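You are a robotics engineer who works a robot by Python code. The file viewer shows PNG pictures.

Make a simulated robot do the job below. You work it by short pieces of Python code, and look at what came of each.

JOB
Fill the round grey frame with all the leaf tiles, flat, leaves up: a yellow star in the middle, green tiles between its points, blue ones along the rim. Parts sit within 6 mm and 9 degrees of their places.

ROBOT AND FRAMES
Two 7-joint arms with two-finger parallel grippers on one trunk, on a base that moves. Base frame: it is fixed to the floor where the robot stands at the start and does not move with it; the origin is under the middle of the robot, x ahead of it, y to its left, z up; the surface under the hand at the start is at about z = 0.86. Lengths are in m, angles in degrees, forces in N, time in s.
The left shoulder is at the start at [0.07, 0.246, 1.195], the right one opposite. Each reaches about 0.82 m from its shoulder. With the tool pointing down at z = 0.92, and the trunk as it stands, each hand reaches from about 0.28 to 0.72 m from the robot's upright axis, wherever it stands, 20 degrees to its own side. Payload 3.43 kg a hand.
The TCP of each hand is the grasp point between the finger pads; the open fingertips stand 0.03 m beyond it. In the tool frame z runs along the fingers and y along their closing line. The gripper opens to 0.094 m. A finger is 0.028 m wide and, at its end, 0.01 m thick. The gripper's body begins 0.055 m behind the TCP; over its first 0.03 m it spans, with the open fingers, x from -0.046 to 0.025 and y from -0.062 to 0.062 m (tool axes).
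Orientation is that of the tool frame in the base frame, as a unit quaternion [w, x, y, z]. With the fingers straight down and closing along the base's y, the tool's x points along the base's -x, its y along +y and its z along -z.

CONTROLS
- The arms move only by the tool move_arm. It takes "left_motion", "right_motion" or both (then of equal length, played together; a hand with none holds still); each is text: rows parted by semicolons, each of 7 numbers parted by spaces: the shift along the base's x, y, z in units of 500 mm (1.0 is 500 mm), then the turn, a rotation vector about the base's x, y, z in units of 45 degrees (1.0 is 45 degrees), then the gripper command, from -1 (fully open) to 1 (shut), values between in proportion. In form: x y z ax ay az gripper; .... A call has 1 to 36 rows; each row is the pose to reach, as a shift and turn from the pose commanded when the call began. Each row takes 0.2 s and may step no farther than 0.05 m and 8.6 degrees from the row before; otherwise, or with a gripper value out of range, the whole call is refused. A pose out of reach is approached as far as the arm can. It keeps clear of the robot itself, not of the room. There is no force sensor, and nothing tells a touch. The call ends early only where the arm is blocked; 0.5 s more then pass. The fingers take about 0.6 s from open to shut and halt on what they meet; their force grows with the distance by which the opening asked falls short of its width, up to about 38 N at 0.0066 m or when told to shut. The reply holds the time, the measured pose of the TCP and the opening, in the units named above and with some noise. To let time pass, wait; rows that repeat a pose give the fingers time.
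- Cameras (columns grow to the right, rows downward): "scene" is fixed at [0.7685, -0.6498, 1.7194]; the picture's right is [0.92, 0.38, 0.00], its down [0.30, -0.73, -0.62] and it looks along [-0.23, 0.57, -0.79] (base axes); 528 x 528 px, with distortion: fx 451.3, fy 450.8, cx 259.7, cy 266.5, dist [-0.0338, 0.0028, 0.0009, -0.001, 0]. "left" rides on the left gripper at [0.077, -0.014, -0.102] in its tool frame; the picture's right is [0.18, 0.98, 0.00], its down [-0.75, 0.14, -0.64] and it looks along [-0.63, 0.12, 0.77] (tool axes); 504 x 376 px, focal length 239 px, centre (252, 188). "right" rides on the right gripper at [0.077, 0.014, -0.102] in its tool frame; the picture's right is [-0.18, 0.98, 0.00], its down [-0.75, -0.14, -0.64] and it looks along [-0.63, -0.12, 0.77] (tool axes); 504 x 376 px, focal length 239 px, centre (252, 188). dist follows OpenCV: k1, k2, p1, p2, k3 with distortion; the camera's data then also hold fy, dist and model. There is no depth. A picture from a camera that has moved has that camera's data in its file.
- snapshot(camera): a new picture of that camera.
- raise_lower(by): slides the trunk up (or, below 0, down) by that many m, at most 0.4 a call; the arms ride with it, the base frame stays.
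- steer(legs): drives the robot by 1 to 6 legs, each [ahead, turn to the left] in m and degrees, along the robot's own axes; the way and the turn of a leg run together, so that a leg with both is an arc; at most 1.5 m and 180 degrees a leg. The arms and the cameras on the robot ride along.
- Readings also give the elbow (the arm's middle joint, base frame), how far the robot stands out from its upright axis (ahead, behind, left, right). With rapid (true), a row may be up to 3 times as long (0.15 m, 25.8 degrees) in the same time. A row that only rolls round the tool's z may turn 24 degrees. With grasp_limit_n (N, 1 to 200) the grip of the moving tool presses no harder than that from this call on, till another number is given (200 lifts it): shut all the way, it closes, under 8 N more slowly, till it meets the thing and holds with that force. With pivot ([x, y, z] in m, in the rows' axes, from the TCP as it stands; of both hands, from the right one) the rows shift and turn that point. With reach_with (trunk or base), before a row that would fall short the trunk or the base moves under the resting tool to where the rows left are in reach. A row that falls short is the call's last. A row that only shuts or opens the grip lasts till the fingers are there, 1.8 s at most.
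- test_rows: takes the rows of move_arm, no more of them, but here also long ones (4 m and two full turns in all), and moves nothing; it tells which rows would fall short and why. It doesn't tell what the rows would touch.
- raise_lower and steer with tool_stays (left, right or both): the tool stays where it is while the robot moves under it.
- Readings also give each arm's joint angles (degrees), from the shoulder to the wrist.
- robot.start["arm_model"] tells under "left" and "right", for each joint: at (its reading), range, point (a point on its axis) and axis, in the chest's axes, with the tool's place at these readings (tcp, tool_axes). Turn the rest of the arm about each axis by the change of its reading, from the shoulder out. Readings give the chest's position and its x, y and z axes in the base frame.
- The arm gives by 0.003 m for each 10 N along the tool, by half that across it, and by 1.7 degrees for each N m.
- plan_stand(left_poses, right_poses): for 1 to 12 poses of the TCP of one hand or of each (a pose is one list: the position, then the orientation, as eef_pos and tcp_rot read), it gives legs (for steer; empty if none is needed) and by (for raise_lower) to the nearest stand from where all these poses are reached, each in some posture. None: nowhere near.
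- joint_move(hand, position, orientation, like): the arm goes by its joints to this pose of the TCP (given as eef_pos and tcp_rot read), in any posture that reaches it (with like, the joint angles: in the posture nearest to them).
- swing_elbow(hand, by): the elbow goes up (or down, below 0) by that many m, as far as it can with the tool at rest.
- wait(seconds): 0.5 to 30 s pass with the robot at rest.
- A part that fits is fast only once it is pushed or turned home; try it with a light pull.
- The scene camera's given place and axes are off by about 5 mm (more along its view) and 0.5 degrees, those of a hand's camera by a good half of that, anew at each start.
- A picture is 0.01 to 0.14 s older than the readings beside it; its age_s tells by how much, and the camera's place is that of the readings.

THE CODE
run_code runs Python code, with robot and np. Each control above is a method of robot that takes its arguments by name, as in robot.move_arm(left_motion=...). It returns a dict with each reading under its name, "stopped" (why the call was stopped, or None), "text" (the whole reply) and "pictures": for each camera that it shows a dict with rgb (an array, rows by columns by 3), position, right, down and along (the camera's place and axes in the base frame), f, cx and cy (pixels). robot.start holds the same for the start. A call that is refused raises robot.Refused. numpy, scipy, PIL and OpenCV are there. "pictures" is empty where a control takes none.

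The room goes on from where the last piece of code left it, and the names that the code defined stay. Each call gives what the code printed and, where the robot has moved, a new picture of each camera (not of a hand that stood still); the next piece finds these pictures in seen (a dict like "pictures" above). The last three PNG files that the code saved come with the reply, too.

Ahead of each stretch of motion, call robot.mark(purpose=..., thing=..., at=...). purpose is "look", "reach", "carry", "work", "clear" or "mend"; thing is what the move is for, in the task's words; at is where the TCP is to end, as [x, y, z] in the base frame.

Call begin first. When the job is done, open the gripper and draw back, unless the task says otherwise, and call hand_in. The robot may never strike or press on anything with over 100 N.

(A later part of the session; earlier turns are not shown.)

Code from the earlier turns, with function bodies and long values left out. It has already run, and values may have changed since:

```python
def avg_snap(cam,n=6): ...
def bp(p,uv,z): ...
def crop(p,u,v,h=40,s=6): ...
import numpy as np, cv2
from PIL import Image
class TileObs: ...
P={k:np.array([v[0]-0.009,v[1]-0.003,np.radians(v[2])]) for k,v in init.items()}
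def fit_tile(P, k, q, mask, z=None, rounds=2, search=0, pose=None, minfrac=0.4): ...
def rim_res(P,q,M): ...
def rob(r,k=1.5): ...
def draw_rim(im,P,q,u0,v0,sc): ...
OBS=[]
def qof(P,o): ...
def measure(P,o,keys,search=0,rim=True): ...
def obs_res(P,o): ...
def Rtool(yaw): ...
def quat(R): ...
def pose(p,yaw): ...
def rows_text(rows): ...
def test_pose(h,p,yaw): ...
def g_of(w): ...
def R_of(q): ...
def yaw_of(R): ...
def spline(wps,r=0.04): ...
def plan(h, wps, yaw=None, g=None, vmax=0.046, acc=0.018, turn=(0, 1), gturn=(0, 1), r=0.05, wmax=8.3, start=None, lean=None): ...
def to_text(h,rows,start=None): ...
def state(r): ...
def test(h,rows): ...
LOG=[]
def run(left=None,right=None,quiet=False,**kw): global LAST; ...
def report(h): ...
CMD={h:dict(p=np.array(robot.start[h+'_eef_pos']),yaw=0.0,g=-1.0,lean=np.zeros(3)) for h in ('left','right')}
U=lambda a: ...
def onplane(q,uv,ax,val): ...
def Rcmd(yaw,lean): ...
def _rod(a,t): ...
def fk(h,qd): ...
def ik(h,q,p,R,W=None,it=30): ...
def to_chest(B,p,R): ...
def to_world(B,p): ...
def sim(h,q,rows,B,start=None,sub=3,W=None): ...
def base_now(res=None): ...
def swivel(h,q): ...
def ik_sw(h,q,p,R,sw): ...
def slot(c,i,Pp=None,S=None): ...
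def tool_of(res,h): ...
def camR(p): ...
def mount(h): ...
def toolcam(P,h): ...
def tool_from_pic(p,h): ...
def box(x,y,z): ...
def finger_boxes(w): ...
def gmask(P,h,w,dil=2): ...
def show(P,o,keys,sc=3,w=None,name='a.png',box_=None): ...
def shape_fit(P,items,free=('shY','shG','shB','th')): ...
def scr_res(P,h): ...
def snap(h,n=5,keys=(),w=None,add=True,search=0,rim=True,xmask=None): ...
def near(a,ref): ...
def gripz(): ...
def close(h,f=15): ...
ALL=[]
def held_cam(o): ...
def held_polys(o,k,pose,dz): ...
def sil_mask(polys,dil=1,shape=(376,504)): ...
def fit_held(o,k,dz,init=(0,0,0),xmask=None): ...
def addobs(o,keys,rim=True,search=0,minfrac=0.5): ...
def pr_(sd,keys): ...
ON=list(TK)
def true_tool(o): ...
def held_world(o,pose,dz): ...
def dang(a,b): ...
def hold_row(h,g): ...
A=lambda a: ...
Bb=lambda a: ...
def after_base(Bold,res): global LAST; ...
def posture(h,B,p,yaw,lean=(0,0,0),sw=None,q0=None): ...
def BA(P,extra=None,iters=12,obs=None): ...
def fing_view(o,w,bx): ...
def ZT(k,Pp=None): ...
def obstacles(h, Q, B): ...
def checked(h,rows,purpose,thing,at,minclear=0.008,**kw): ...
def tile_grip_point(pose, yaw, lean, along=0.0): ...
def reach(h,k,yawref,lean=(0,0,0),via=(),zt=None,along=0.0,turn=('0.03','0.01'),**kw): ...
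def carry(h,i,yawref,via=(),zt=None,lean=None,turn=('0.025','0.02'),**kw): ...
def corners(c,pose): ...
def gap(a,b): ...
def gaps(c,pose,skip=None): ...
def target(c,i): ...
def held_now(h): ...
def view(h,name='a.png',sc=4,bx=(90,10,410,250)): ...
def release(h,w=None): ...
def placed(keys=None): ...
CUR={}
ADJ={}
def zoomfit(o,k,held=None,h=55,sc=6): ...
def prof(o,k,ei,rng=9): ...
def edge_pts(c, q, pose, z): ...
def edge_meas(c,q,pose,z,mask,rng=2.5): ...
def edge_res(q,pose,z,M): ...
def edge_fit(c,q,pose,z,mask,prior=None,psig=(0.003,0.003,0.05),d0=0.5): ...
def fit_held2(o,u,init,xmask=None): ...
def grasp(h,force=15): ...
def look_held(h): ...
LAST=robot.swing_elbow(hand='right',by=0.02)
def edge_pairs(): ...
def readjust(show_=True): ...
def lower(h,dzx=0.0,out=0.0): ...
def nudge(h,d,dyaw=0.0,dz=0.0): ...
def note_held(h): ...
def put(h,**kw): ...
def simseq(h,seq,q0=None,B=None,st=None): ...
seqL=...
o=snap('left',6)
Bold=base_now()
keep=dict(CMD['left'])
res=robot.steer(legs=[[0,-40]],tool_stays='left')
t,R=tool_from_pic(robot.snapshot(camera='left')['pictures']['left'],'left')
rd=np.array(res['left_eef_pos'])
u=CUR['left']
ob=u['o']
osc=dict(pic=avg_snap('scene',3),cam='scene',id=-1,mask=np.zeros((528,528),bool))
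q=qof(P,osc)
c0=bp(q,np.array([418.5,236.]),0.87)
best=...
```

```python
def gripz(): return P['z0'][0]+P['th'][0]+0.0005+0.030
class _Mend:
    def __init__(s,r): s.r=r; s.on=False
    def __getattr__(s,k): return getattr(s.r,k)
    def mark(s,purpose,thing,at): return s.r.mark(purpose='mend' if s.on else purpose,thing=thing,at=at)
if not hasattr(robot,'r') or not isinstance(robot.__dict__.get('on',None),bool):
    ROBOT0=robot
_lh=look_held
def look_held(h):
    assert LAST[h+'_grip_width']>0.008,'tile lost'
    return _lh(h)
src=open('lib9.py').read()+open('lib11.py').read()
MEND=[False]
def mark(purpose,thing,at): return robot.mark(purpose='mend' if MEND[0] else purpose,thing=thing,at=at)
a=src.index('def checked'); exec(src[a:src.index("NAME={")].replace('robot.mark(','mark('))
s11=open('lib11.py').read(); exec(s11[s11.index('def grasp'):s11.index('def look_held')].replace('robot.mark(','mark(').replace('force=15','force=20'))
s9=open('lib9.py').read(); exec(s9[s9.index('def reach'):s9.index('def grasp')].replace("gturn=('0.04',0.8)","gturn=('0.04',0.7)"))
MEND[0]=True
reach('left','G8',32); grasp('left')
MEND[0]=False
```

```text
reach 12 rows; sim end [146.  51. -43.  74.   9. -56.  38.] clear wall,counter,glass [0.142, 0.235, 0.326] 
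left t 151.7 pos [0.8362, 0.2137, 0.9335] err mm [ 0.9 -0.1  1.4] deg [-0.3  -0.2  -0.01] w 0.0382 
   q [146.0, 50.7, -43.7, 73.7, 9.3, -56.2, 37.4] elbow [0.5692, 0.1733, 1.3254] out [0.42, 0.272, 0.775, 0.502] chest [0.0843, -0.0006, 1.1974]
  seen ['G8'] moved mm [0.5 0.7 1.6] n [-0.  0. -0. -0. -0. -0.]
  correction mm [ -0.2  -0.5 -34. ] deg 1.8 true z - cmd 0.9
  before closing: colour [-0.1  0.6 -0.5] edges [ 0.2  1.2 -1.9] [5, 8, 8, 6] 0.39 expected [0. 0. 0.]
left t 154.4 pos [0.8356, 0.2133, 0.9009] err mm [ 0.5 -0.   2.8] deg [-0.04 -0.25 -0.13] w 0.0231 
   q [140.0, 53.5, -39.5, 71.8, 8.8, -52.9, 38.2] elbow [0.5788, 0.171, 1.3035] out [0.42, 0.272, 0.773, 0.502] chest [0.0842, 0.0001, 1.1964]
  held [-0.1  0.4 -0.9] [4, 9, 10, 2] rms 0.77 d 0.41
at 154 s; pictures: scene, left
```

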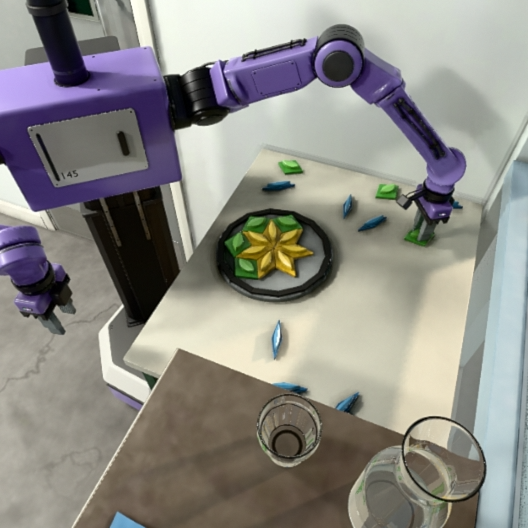

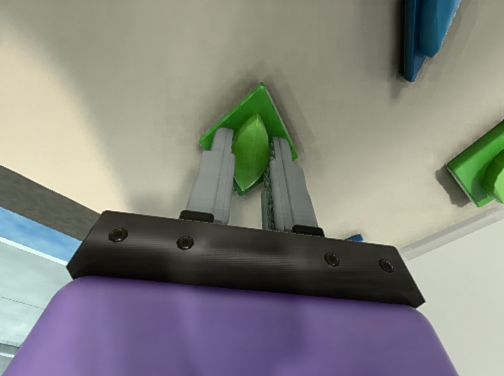

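```python
u=CUR['left']
for o in (u['o'],u['op'],u['og']): print(o['cmd']['p'],np.round(o['err']*1e3,1),np.round(o['rerr'],2))
print('readings minus aim in z at earlier grasps and hovers')
for t,cm,r in LOG:
    for h in ('left','right'):
        if 0.897<cm[h]['p'][2]<0.902 and cm[h]['g']==1: print(h,round(cm[h]['p'][2],4),round((r[h+'_eef_pos'][2]-cm[h]['p'][2])*1e3,1),end=' | ')
print(); print([(o['cam'][0],round(o['cmd']['p'][2],3),round(float(o['err'][2]*1e3),1)) for o in ALL if o['cmd']['p'][2]<0.905 or o['cam']=='left'])
o=u['op']; ON.append('G8'); addobs(o,['G8','G6','B3'],minfrac=0.3); ON.remove('G8'); sd=BA(P,iters=4); print(o['tiles'].keys(),true_tool(o)[0],sd['n%d'%o['id']],P['z0'])
```

```text
[0.8353 0.2138 0.9321] [1.  1.6 0.9] [-0.3  -0.11 -0.14]
[0.8351 0.2133 0.8981] [1.4 0.3 1.3] [-0.17 -0.18 -0.09]
[0.8351 0.2133 0.8981] [ 1.4 -0.   1.2] [-0.1  -0.17 -0.1 ]
readings minus aim in z at earlier grasps and hovers
left 0.9005 -0.8 | right 0.8994 1.1 | right 0.8993 1.1 | right 0.8995 1.5 | right 0.8996 0.8 | right 0.8995 0.2 | right 0.8997 0.3 | right 0.8997 0.3 | right 0.8996 -0.1 | right 0.8996 0.9 | right 0.8997 1.2 | left 0.8996 0.0 | left 0.8981 2.8 | 
[('l', np.float64(0.901), -0.5), ('l', np.float64(0.901), -0.8), ('l', np.float64(0.943), -0.7), ('l', np.float64(0.915), 1.5), ('l', np.float64(1.0), -1.9), ('l', np.float64(1.0), -0.9), ('r', np.float64(0.899), 0.0), ('r', np.float64(0.899), -0.0), ('r', np.float64(0.899), -0.3), ('r', np.float64(0.9), -0.2), ('r', np.float64(0.9), -0.1), ('r', np.float64(0.9), 0.6), ('r', np.float64(0.9), 0.6), ('r', np.float64(0.9), -0.5), ('r', np.float64(0.9), -0.4), ('r', np.float64(0.9), 0.6), ('r', np.float64(0.9), 0.3), ('l', np.float64(1.0), -2.4), ('r', np.float64(0.9), 0.6), ('r', np.float64(0.9), 1.5), ('r',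 np.float64(0.9), 0.9), ('r', np.float64(0.9), 0.7), ('r', np.float64(0.9), 1.4), ('r', np.float64(0.9), 1.1), ('l', np.float64(0.965), -2.1), ('l', np.float64(0.934), 0.5), ('l', np.float64(0.9), 0.2), ('l', np.float64(0.9), 0.5), ('l', np.float64(0.933), -0.0), ('l', np.float64(0.932), 0.9), ('l', np.float64(0.898), 1.3), ('l', np.float64(0.898), 1.2)]
dict_keys(['G8', 'G6']) [0.8364 0.2137 0.8994] [0.0004 0.0004 0.0005 0.0012 0.0011 0.0012] [0.8598]
at 154 s; pictures: none, as the robot has not moved
```

```python
u['zg']=0.8988; u['dz']=P['z0'][0]-0.8994
carry('left',5,26);
```

```text
carry 13 rows; sim end [151.   4. -14. 135.  16. -19.  57.] clear wall,counter,glass [0.142, 0.236, 0.326] 
left t 157.7 pos [0.556, -0.0596, 0.9326] err mm [2.4 1.5 0.6] deg [-0.22 -0.05 -0.05] w 0.0231 
   q [150.5, 4.5, -14.2, 134.4, 16.7, -18.7, 55.4] elbow [0.4466, -0.001, 1.4339] out [0.42, 0.272, 0.379, 0.502] chest [0.0842, 0.0001, 1.1968]
  held [-0.4  0.1  0.1] [4, 9, 11, 2] rms 0.51 d 0.88 seen ['B5', 'Y2p', 'Y6p', 'Y5p', 'G3p'] rim 26 n [-0.6  0.   0.5 -0.2  0.2  0. ] res 0.61
  off target mm,deg [1.2 0.3 0.5] height 15.5 gaps now {'Y2p': 3.1, 'Y4p': 1.4, 'G3p': 4.2, 'rim': 1.4} at target {'Y2p': 2.2, 'Y4p': 2.0, 'G3p': 2.9, 'rim': 2.0}
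at 158 s; pictures: scene, left, a.png
```

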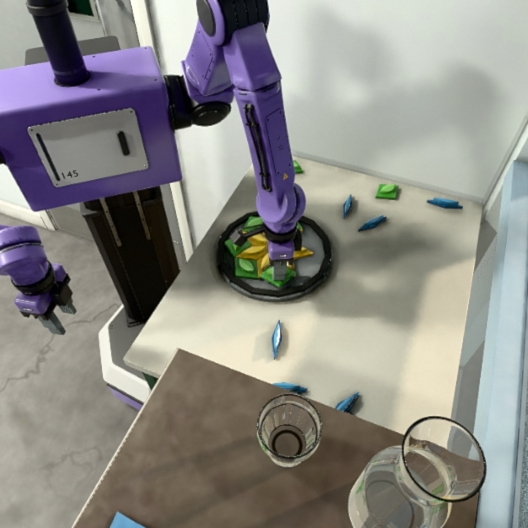

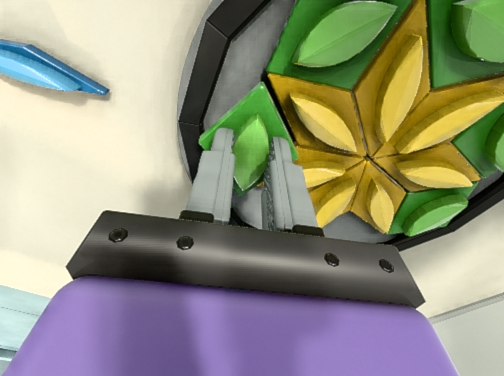

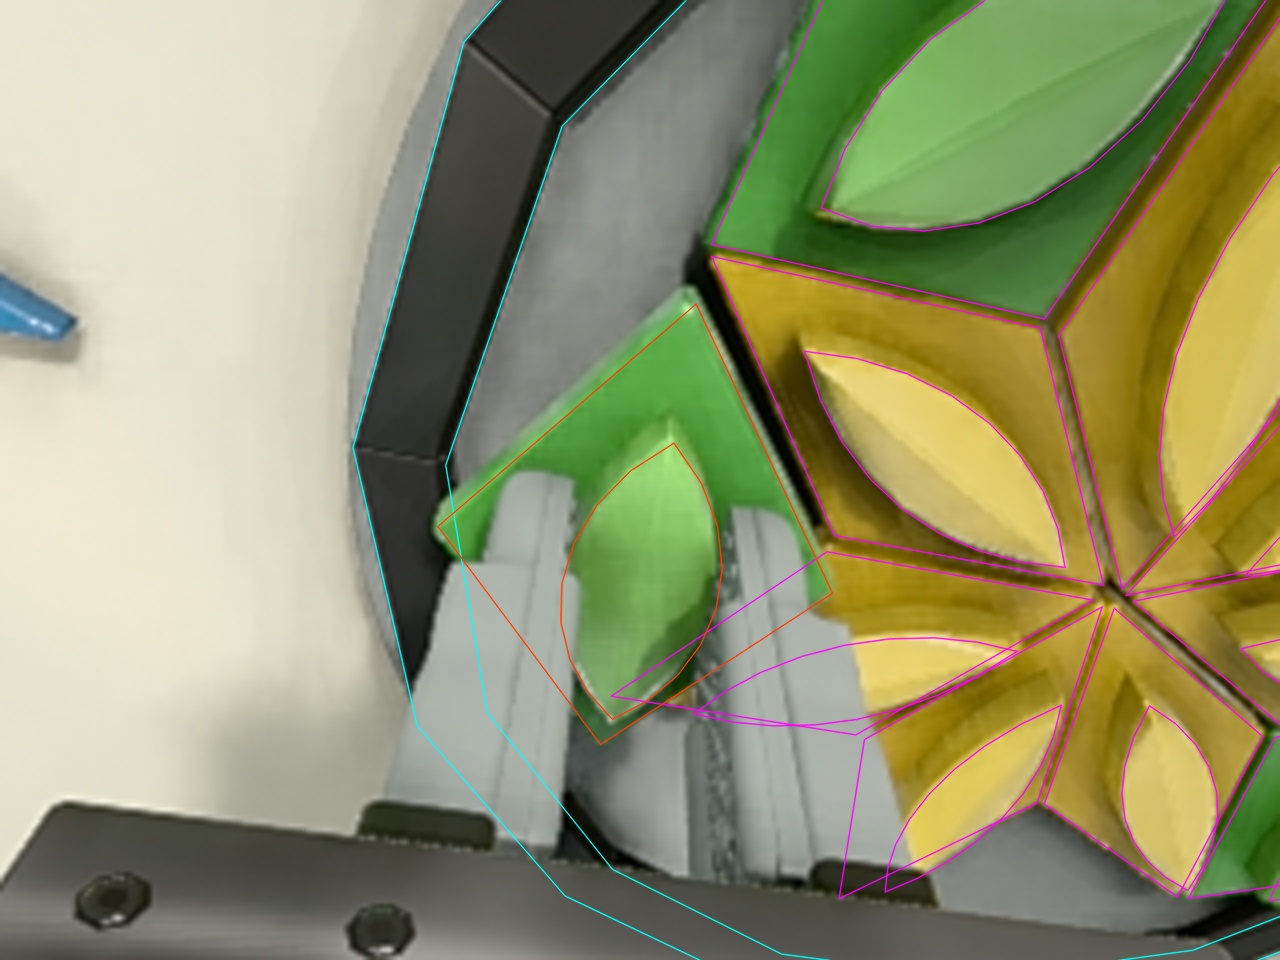

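```python
put('left',dzx=0.0006)
o=reach('left','G7',-8,via=[(0.62,0.08,0.958),(0.57,0.27,0.958)],minclear=0.012); show(P,o,ON,w=o['w'],name='b.png');
```

```text
smallest gap to come 1.6 mm; largest shift 0.8 mm
left t 159.0 pos [0.5548, -0.0607, 0.9157] err mm [2.4 0.7 0. ] deg [-0.14  0.09 -0.07] w 0.0231 
   q [147.3, 5.5, -13.3, 133.7, 16.1, -15.6, 54.2] elbow [0.4611, -0.0093, 1.4249] out [0.42, 0.272, 0.378, 0.502] chest [0.0847, -0.0001, 1.1968]
  held [-0.6  0.8  0.2] [1, 11, 11, 2] rms 0.58 d 1.29 seen ['B5', 'Y6p', 'Y5p', 'G3p'] rim 20 n [ 0.3 -0.7  0.5  1.  -0.9 -0.1] res 0.53
  off target mm,deg [-0.3 -0.5  0.5] height 0.3 gaps now {'Y2p': 2.0, 'Y4p': 2.5, 'G3p': 3.0, 'rim': 1.7} at target {'Y2p': 2.1, 'Y4p': 2.0, 'G3p': 2.9, 'rim': 2.0}
   G8p slot 5 off [-0.2 -1.1  0.9] {'Y2p': 1.9, 'Y4p': 2.6, 'G3p': 3.0, 'rim': 1.6}
reach 14 rows; sim end [ 170.   33. -110.  139.   66.  -27. -116.] clear wall,counter,glass [0.017, 0.236, 0.327] 
left t 163.0 pos [0.4383, 0.3435, 0.9328] err mm [0.8 0.2 0.7] deg [-0.47 -0.08  0.08] w 0.0382 
   q [170.0, 33.4, -109.5, 138.6, 66.1, -27.8, -114.7] elbow [0.4769, 0.1991, 1.4208] out [0.42, 0.272, 0.551, 0.502] chest [0.0832, -0.0005, 1.1982]
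  seen ['G7', 'B1'] moved mm [ 0.2 -0.1  0.1] n [ 0.5  0.3 -0.1 -0.4  0.5 -0.8]
at 163 s; pictures: scene, left, a.png, b.png
```

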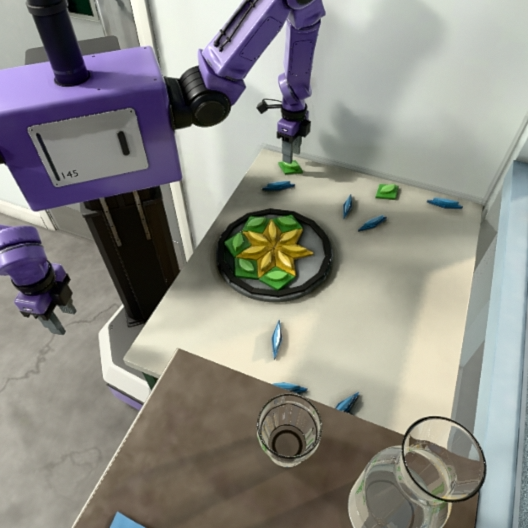

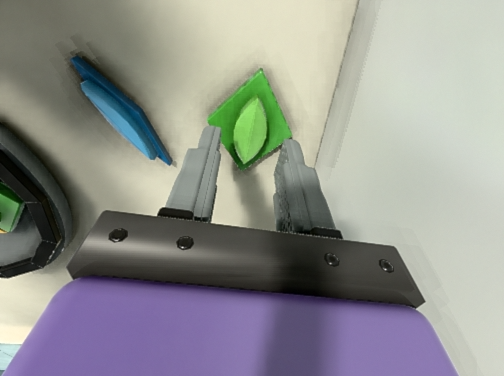

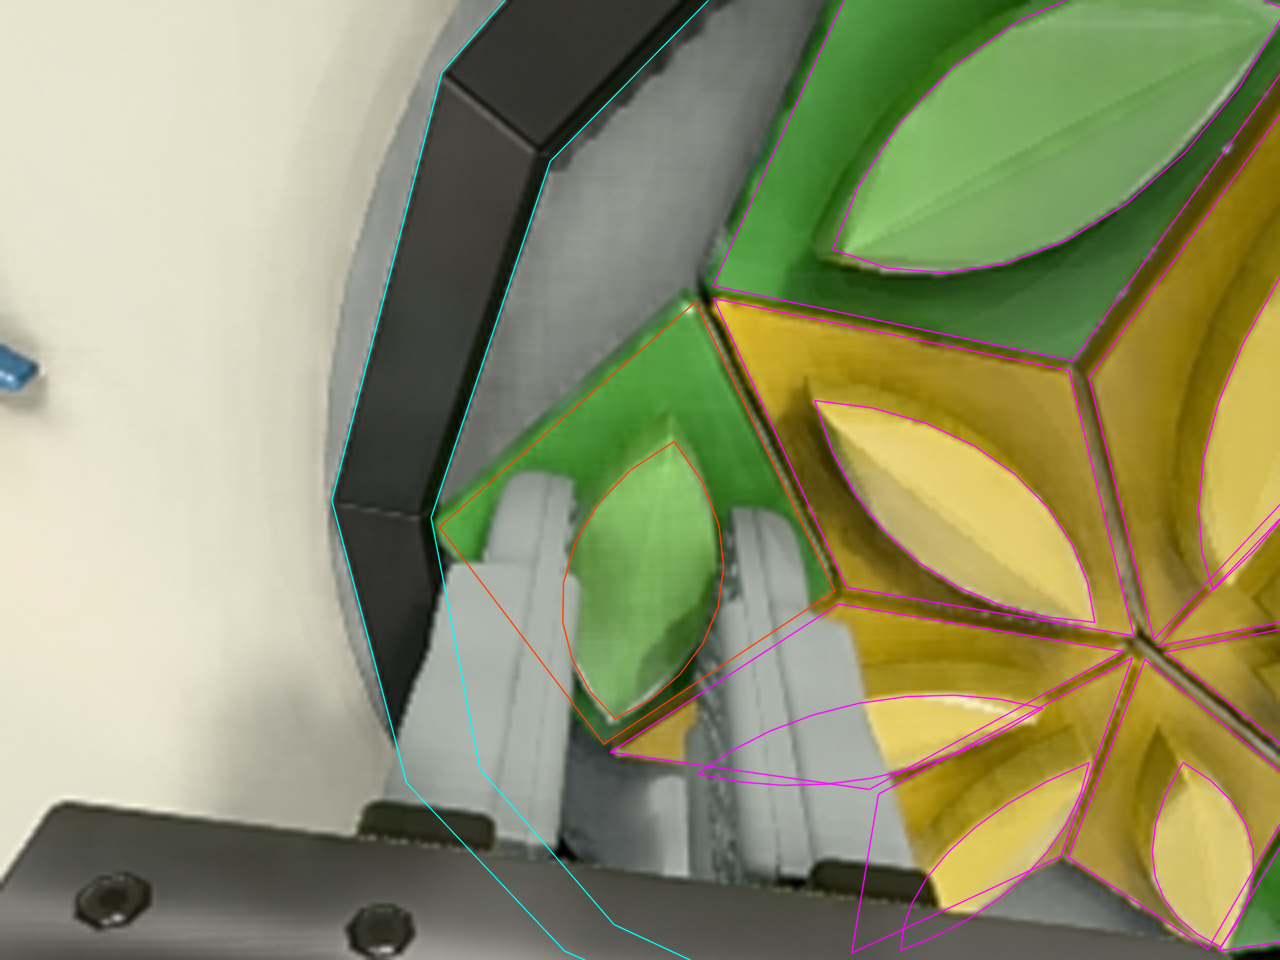

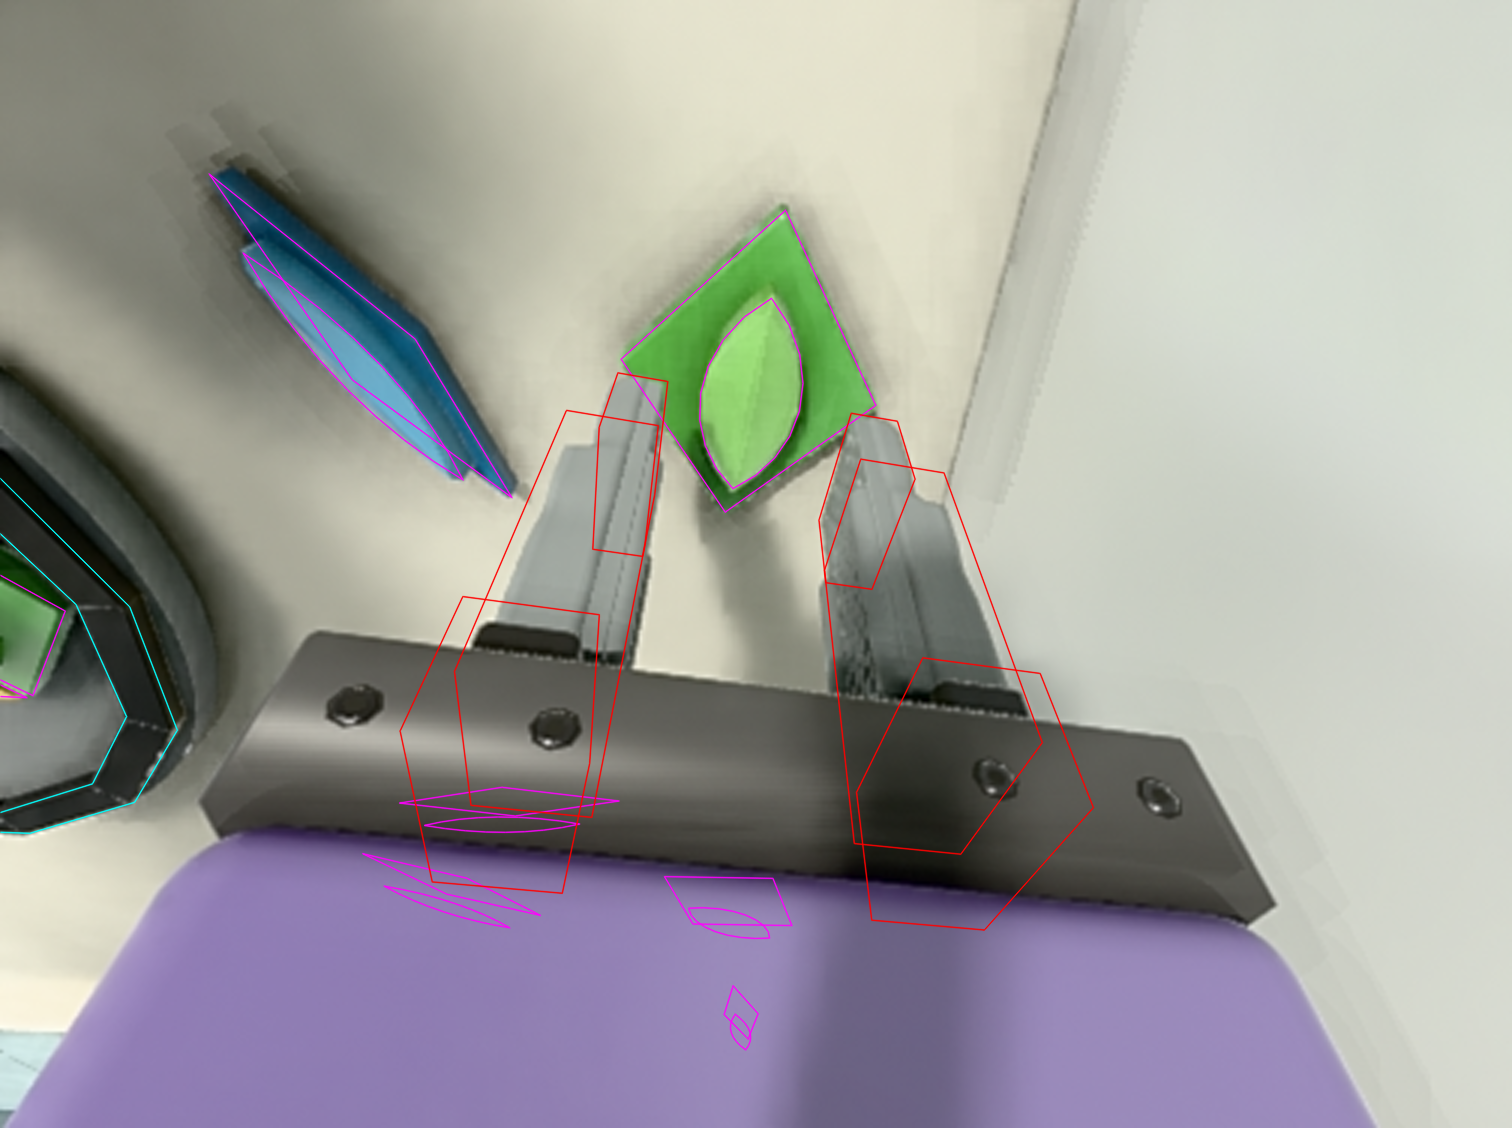

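```python
def gripz(): return P['z0'][0]+P['th'][0]+0.0009+0.030
grasp('left'); carry('left',0,-52,via=[(0.57,0.27,0.957)],turn=('0.10','0.02'),minclear=0.012);
```

```text
correction mm [  0.1  -0.2 -33.5] deg -0.0 true z - cmd 0.6
  before closing: colour [0.4 0.6 0.2] edges [ 0.4  0.3 -0.1] [6, 8, 8, 6] 0.37 expected [0. 0. 0.]
left t 166.1 pos [0.4383, 0.3452, 0.8995] err mm [0.6 2.  0.9] deg [-0.12 -0.11  0.23] w 0.0231 
   q [169.4, 41.2, -107.4, 136.4, 81.2, -26.4, -128.4] elbow [0.4984, 0.2219, 1.3943] out [0.42, 0.272, 0.545, 0.503] chest [0.0834, -0.0002, 1.198]
  held [ 0.4 -0.2 -0.1] [4, 8, 11, 2] rms 0.39 d 0.35
carry 12 rows; sim end [145.   3. -42. 138.  68. -28. -91.] clear wall,counter,glass [0.017, 0.378, 0.443] 
left t 170.0 pos [0.5856, 0.0775, 0.9321] err mm [1.  1.5 0.4] deg [-0.32  0.66  0.26] w 0.0231 
   q [142.1, 0.4, -43.3, 138.1, 73.4, -32.3, -92.3] elbow [0.4602, -0.0276, 1.4158] out [0.42, 0.272, 0.488, 0.502] chest [0.0835, -0.0006, 1.1973]
  held [ 0.  -0.1  0. ] [4, 9, 11, 2] rms 0.13 d 0.75 seen ['Y3p', 'Y4p', 'Y6p', 'Y5p', 'G8p'] rim 11 n [ 0.6 -0.3  0.   0.3  0.4  0.2] res 0.68
  off target mm,deg [0.9 2.  0.3] height 15.9 gaps now {'Y5p': 2.7, 'Y7p': 4.5, 'G4p': 3.9, 'rim': -0.0} at target {'Y5p': 1.9, 'Y7p': 2.1, 'G4p': 3.1, 'rim': 1.9}
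at 170 s; pictures: scene, left, a.png
```

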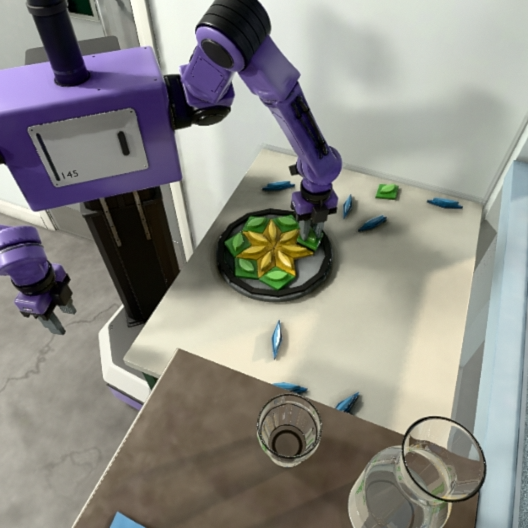

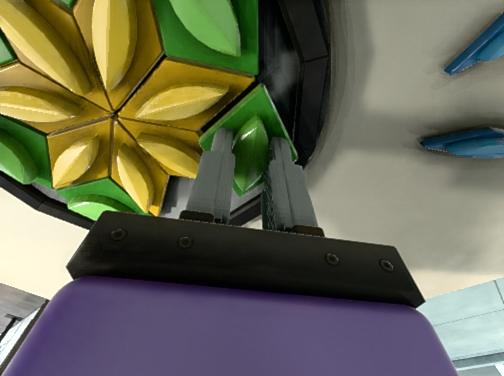

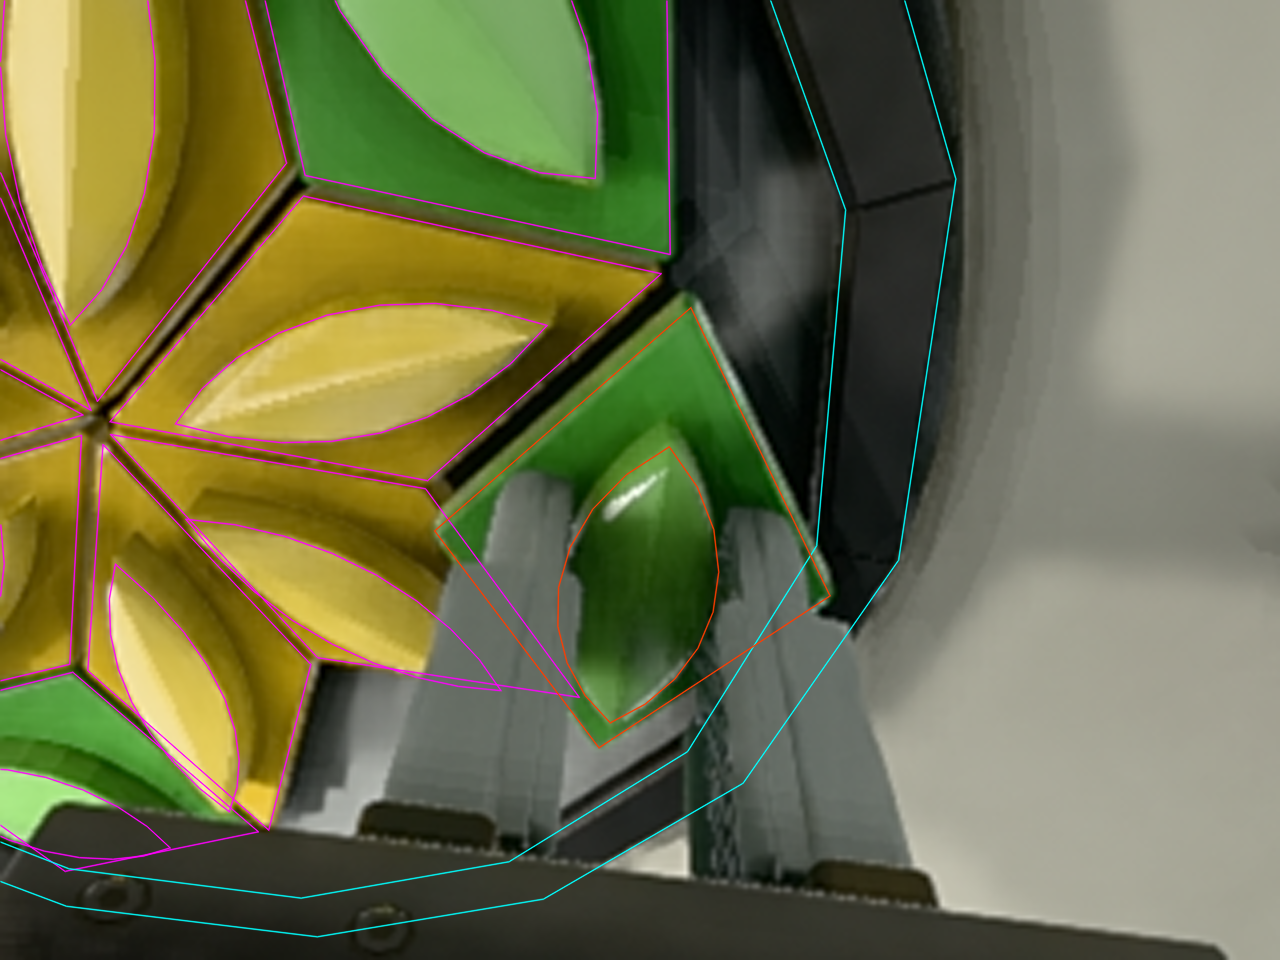

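```python
put('left',dzx=0.0004)
o=reach('left','G6',53,lean=(0,-8,0),turn=('0.03','0.05'),minclear=0.012); show(P,o,ON,w=o['w'],name='b.png');
```

```text
smallest gap to come 1.3 mm; largest shift 0.7 mm
left t 171.1 pos [0.5852, 0.0746, 0.9166] err mm [1.6 0.6 1.5] deg [-0.31  0.41  0.08] w 0.0231 
   q [140.3, 3.1, -41.2, 137.2, 76.1, -29.0, -96.6] elbow [0.4745, -0.0254, 1.4061] out [0.42, 0.272, 0.485, 0.502] chest [0.0832, -0.0008, 1.1974]
  held [ 0.3 -0.2 -0.8] [3, 9, 11, 2] rms 0.72 d 0.89 seen ['Y4p', 'Y6p', 'Y5p'] rim 11 n [ 0.5  0.3  0.2 -0.4  0.2 -0.1] res 1.12
  off target mm,deg [-0.1 -1.  -0.5] height 0.3 gaps now {'Y5p': 1.9, 'Y7p': 0.9, 'G4p': 3.8, 'rim': 2.4} at target {'Y5p': 2.0, 'Y7p': 2.1, 'G4p': 3.1, 'rim': 1.9}
   G7p slot 0 off [ 1.  -1.1 -0.4] {'Y5p': 2.6, 'Y7p': 1.2, 'G4p': 4.1, 'rim': 2.0}
reach 17 rows; sim end [125.  34. -73.  99.  78. -51.  -3.] clear wall,counter,glass [0.017, 0.376, 0.434] 
left t 177.0 pos [0.7218, 0.3443, 0.9342] err mm [1.3 0.4 0.1] deg [-0.22 -0.48  0.34] w 0.0382 
   q [125.8, 34.5, -72.7, 99.1, 76.9, -50.8, -3.3] elbow [0.5799, 0.0831, 1.3178] out [0.42, 0.272, 0.75, 0.502] chest [0.0834, -0.0006, 1.1969]
  seen ['G6', 'B4'] moved mm [ 0.  -0.2 -0.1] n [ 0.3  0.3  0.2 -0.2  0.4  0. ]
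at 177 s; pictures: scene, left, a.png, b.png
```

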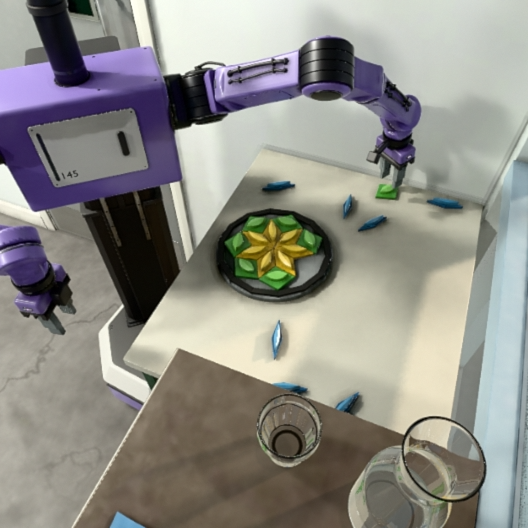

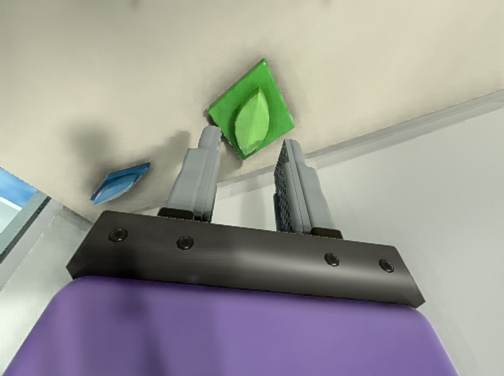

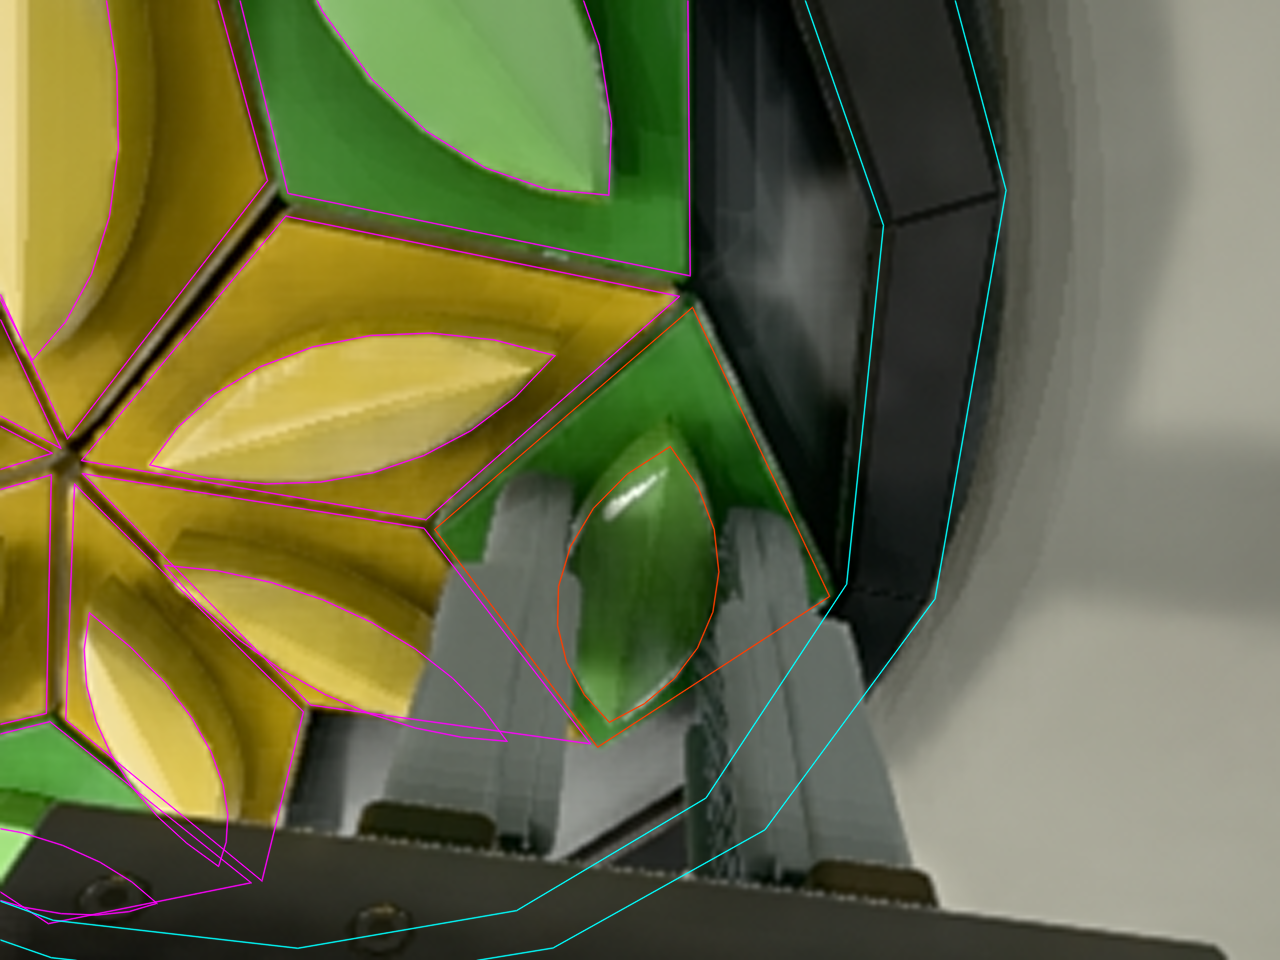

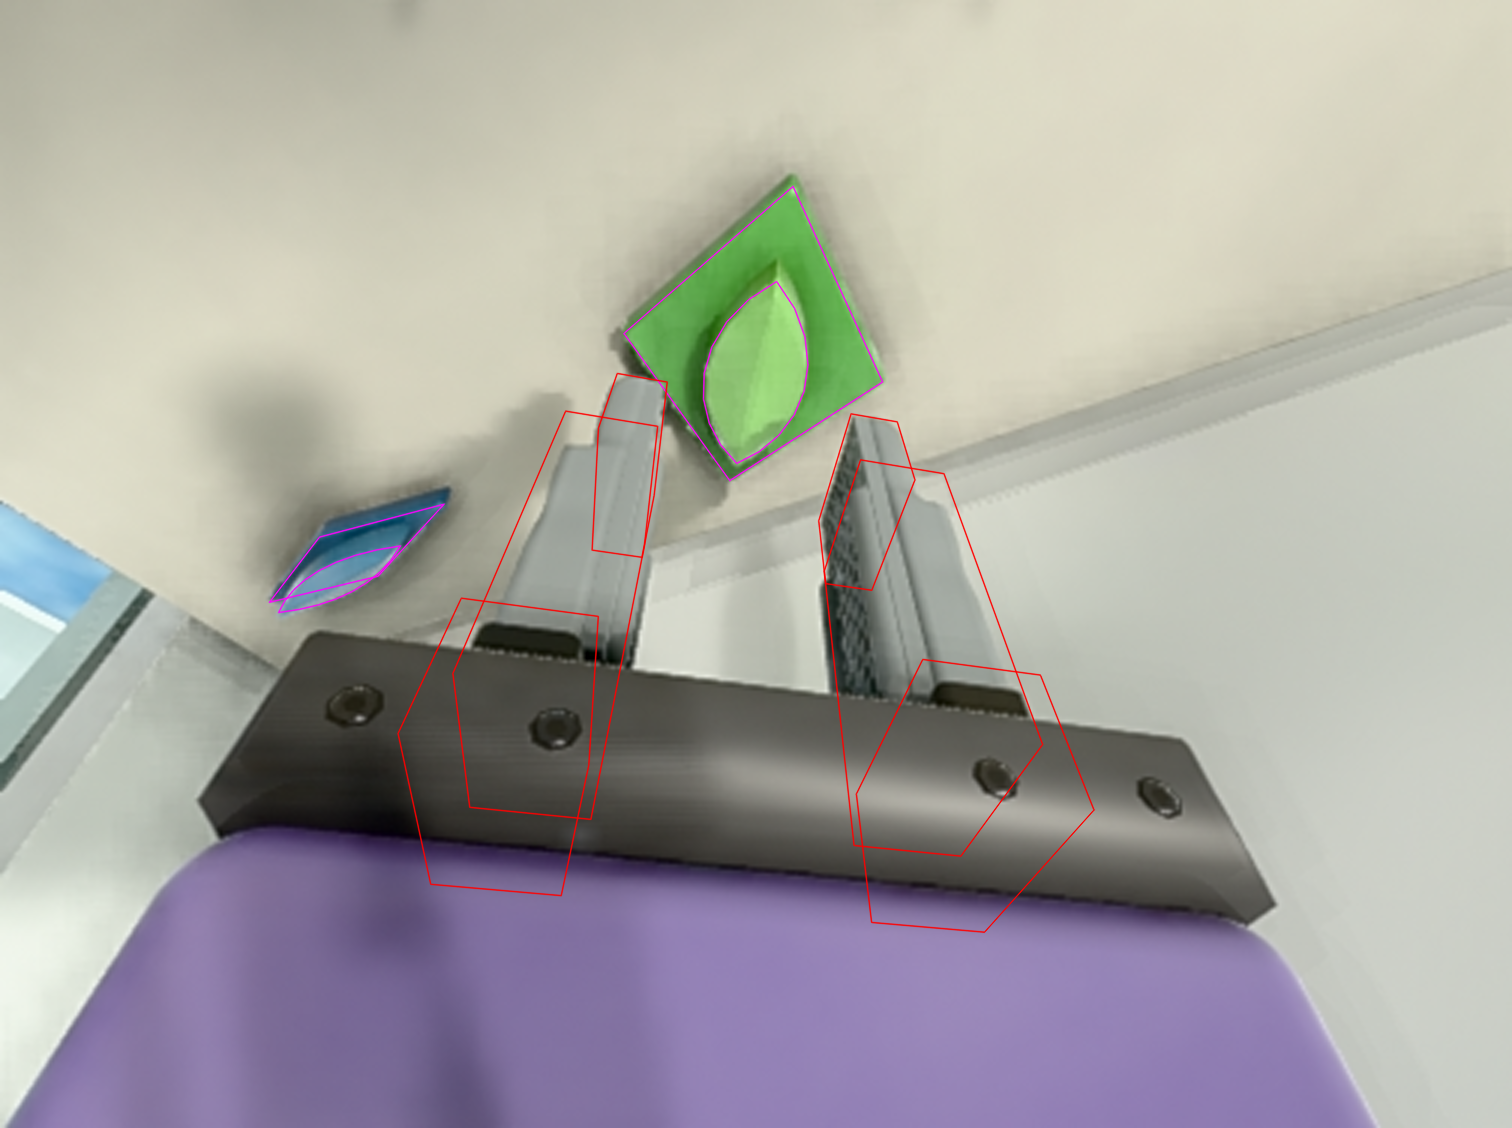

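```python
grasp('left'); carry('left',6,77,turn=('0.07','0.02'),minclear=0.012);
```

```text
correction mm [ -0.3  -0.5 -34.4] deg -0.3 true z - cmd -0.0
  before closing: colour [3.2 0.1 0.1] edges [3.5 0.1 0.4] [2, 7, 9, 6] 0.28 expected [3.6 0.  0. ]
left t 179.2 pos [0.7206, 0.345, 0.9017] err mm [0.4 1.6 2. ] deg [ 0.17 -0.12 -0.06] w 0.0233 
   q [122.2, 37.7, -68.1, 97.2, 78.7, -47.1, -6.4] elbow [0.5882, 0.0904, 1.3027] out [0.42, 0.272, 0.749, 0.503] chest [0.0839, -0.0019, 1.1991]
  held [ 3.3 -0.   1.5] [0, 10, 11, 3] rms 0.71 d 0.31
carry 12 rows; sim end [133. -22. -35. 131.  75. -41.  63.] clear wall,counter,glass [0.017, 0.236, 0.309] 
left t 182.9 pos [0.6026, -0.0003, 0.9342] err mm [1.6 2.5 1.3] deg [-0.19 -0.29 -0.18] w 0.0233 
   q [140.8, -10.3, -29.0, 130.8, 51.9, -29.8, 73.3] elbow [0.4183, -0.0701, 1.4028] out [0.426, 0.272, 0.438, 0.502] chest [0.0841, 0.0002, 1.1984]
  held [3.1 0.1 1.2] [0, 11, 11, 3] rms 0.48 d 0.72 seen ['Y1p', 'Y4p', 'Y6p', 'G4p', 'G8p'] rim 17 n [-0.3  0.1 -0.8 -0.6  0.6  0.8] res 0.85
  off target mm,deg [ 1.7  1.1 -0.2] height 16.0 gaps now {'Y4p': 3.9, 'Y7p': 2.3, 'G7p': 1.8, 'rim': 0.3} at target {'Y4p': 2.1, 'Y7p': 2.2, 'G8p': 4.3, 'G7p': 1.6, 'rim': 1.9}
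at 183 s; pictures: scene, left, a.png
```

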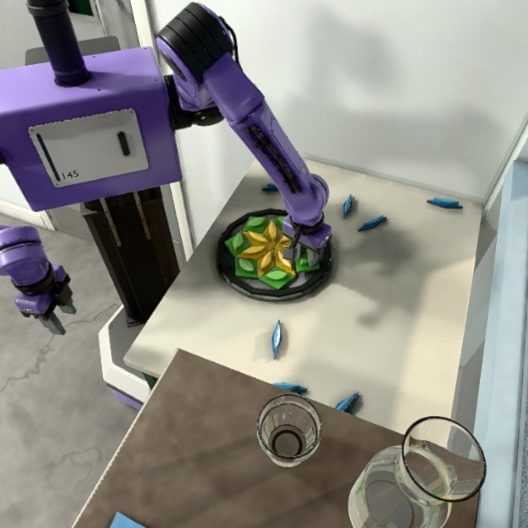

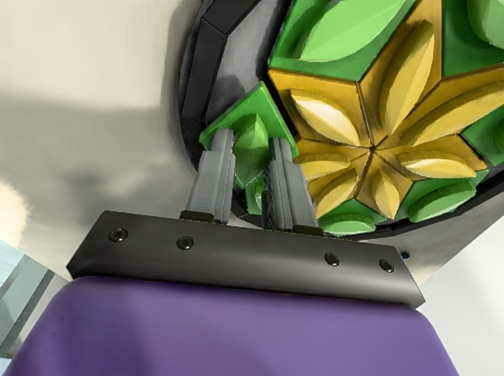

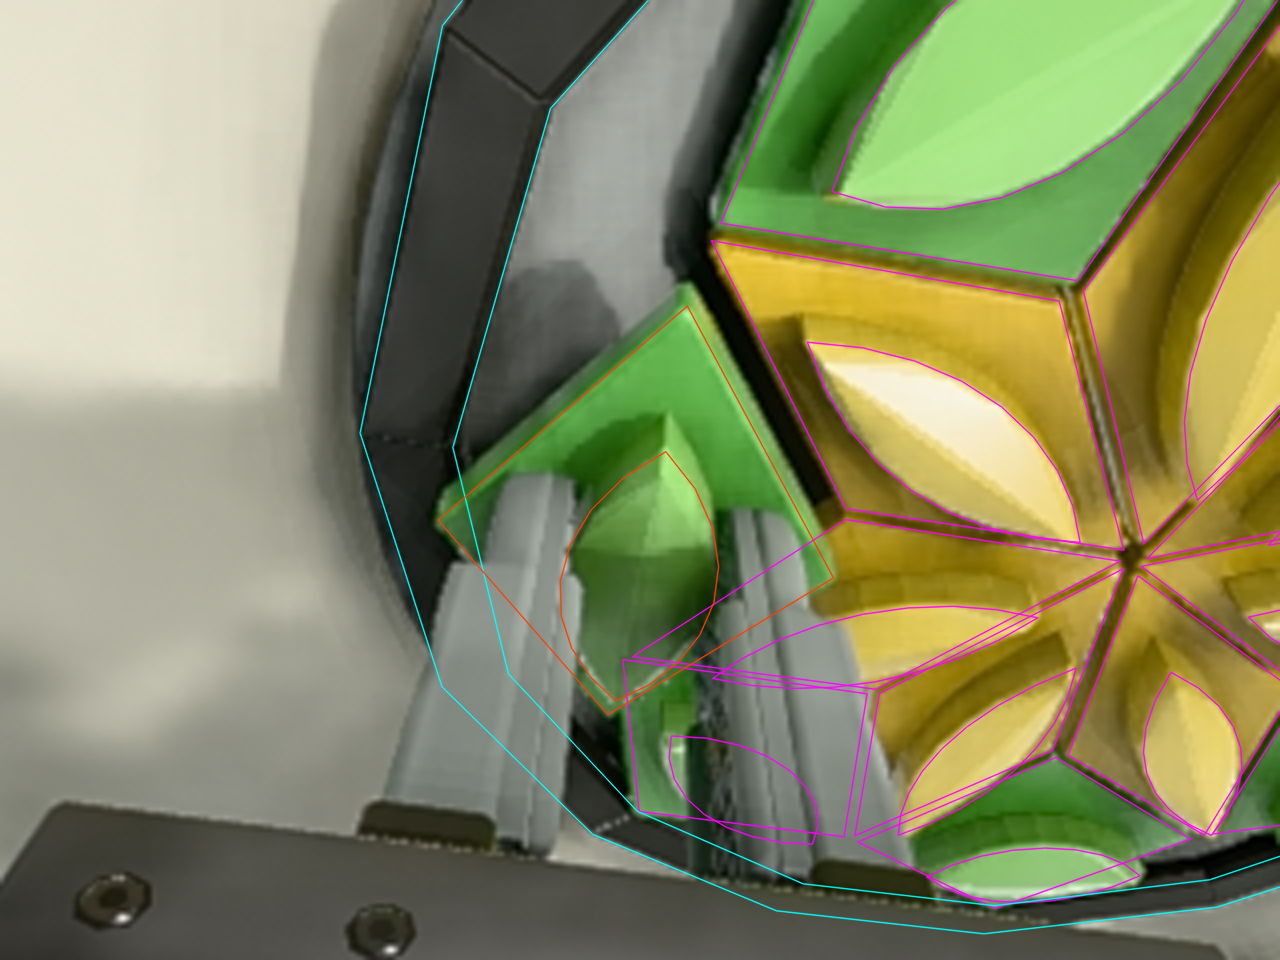

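```python
put('left',dzx=0.0002); placed(); readjust()
for i in range(7): print('B',i,np.round(ADJ[('B',i)]*[1e3,1e3,57.3],1),gaps('B',target('B',i)))
print(P['fs'],P['F'])
CMD['left']['p']=CMD['left']['p']+[0.0012,0.001,0.0]; CMD['left']['lean']=CMD['left']['lean']+[-0.35,0,0]
```

```text
smallest gap to come 1.2 mm; largest shift 0.8 mm
left t 184.0 pos [0.6022, -0.0027, 0.9168] err mm [3.  1.3 0.7] deg [-0.03 -0.31 -0.38] w 0.0233 
   q [138.4, -8.4, -27.6, 129.9, 52.4, -26.8, 71.9] elbow [0.4287, -0.0743, 1.3954] out [0.427, 0.272, 0.436, 0.502] chest [0.0839, -0.0, 1.1984]
  held [3.6 0.5 2. ] [0, 11, 7, 3] rms 0.89 d 0.68 seen ['Y1p', 'Y4p', 'Y6p', 'G8p'] rim 12 n [ 0.4 -0.4 -0.3  0.2  0.6  0.1] res 0.71
  off target mm,deg [ 0.4 -0.8  0. ] height -0.5 gaps now {'Y4p': 2.0, 'Y7p': 3.1, 'G8p': 4.3, 'G7p': 2.4, 'rim': 1.4} at target {'Y4p': 2.0, 'Y7p': 2.1, 'G8p': 4.2, 'G7p': 1.6, 'rim': 2.0}
   G6p slot 6 off [ 1.2 -0.6 -0.7] {'Y4p': 1.9, 'Y7p': 2.9, 'G8p': 4.0, 'G7p': 3.1, 'rim': 1.0}
   Y1p slot 3 off [0.5 0.8 0.3] {'Y3p': 1.6, 'Y2p': 5.4, 'Y4p': 4.8, 'Y6p': 1.5, 'Y5p': 3.1, 'Y7p': 3.7, 'G1p': 3.1, 'G2p': 1.7}
   Y3p slot 4 off [0.2 0.7 1.1] {'Y1p': 1.6, 'Y2p': 2.3, 'Y4p': 5.2, 'Y6p': 3.7, 'Y5p': 3.5, 'Y7p': 4.1, 'G1p': 2.3, 'G3p': 3.0}
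   Y2p slot 5 off [-0.4 -1.2  0.3] {'Y1p': 5.4, 'Y3p': 2.3, 'Y4p': 3.4, 'Y6p': 5.1, 'Y5p': 4.2, 'Y7p': 4.4, 'G3p': 1.3, 'G8p': 1.7}
   Y4p slot 6 off [ 0.7 -0.6  0.4] {'Y1p': 4.8, 'Y3p': 5.2, 'Y2p': 3.4, 'Y6p': 5.1, 'Y5p': 4.1, 'Y7p': 2.2, 'G8p': 2.2, 'G6p': 1.9}
   Y6p slot 2 off [-1.2  1.4  0.5] {'Y1p': 1.5, 'Y3p': 3.7, 'Y2p': 5.1, 'Y4p': 5.1, 'Y5p': 3.1, 'Y7p': 5.5, 'G4p': 2.1, 'G2p': 1.9}
   Y5p slot 1 off [ 0.4 -0.4 -0.4] {'Y1p': 3.1, 'Y3p': 3.5, 'Y2p': 4.2, 'Y4p': 4.1, 'Y6p': 3.1, 'Y7p': 1.6, 'G4p': 2.8, 'G7p': 2.6}
   Y7p slot 0 off [-0.1 -0.2  0.2] {'Y1p': 3.7, 'Y3p': 4.1, 'Y2p': 4.4, 'Y4p': 2.2, 'Y6p': 5.5, 'Y5p': 1.6, 'G7p': 1.2, 'G6p': 2.9}
   G4p slot 1 off [ 0.4  0.4 -0.5] {'Y6p': 2.1, 'Y5p': 2.8, 'G2p': 4.5, 'G7p': 4.2, 'rim': 1.9}
   G1p slot 3 off [-0.2 -0.2  0.9] {'Y1p': 3.1, 'Y3p': 2.3, 'G3p': 3.8, 'G2p': 3.3, 'rim': 2.1}
   G3p slot 4 off [ 0.4 -0.9  0.2] {'Y3p': 3.0, 'Y2p': 1.3, 'G1p': 3.8, 'G8p': 3.7, 'rim': 1.7}
   G2p slot 2 off [-1.2 -0.  -0. ] {'Y1p': 1.7, 'Y6p': 1.9, 'G4p': 4.5, 'G1p': 3.3, 'rim': 1.3}
   G8p slot 5 off [-0.1 -1.2  1.9] {'Y2p': 1.7, 'Y4p': 2.2, 'G3p': 3.7, 'G6p': 4.0, 'rim': 1.4}
   G7p slot 0 off [ 1.  -1.1 -0.4] {'Y5p': 2.6, 'Y7p': 1.2, 'G4p': 4.2, 'G6p': 3.1, 'rim': 2.0}
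   G6p slot 6 off [ 1.2 -0.6 -0.7] {'Y4p': 1.9, 'Y7p': 2.9, 'G8p': 4.0, 'G7p': 3.1, 'rim': 1.0}
  smallest gap to come 1.0 mm; largest shift 1.0 mm
B 0 [ 0.4  0.2 -0.1] {'Y7p': 4.1, 'G7p': 1.9, 'G6p': 1.5, 'rim': 1.7}
B 1 [ 0.8 -0.5 -0.5] {'Y5p': 3.6, 'G4p': 2.0, 'G7p': 2.6, 'rim': 2.1}
B 2 [ 0.   0.1 -0.1] {'Y6p': 2.1, 'G4p': 2.0, 'G2p': 2.1, 'rim': 2.1}
B 3 [-0.6 -0.7  0.4] {'Y1p': 4.5, 'G1p': 1.8, 'G2p': 1.6, 'rim': 1.6}
B 4 [ 0.  -0.1  0.2] {'Y3p': 4.2, 'G1p': 2.2, 'G3p': 2.1, 'rim': 2.1}
B 5 [-1.  -0.7 -0. ] {'Y2p': 3.2, 'G3p': 1.9, 'G8p': 1.0, 'rim': 1.3}
B 6 [ 0.  -0.6 -0.1] {'Y4p': 3.2, 'G8p': 1.8, 'G6p': 1.7, 'rim': 1.7}
[0.1247 0.1404 0.0144 0.0073 0.0163] [0.5143 0.02   0.226 ]
at 185 s; pictures: scene, left, a.png
```

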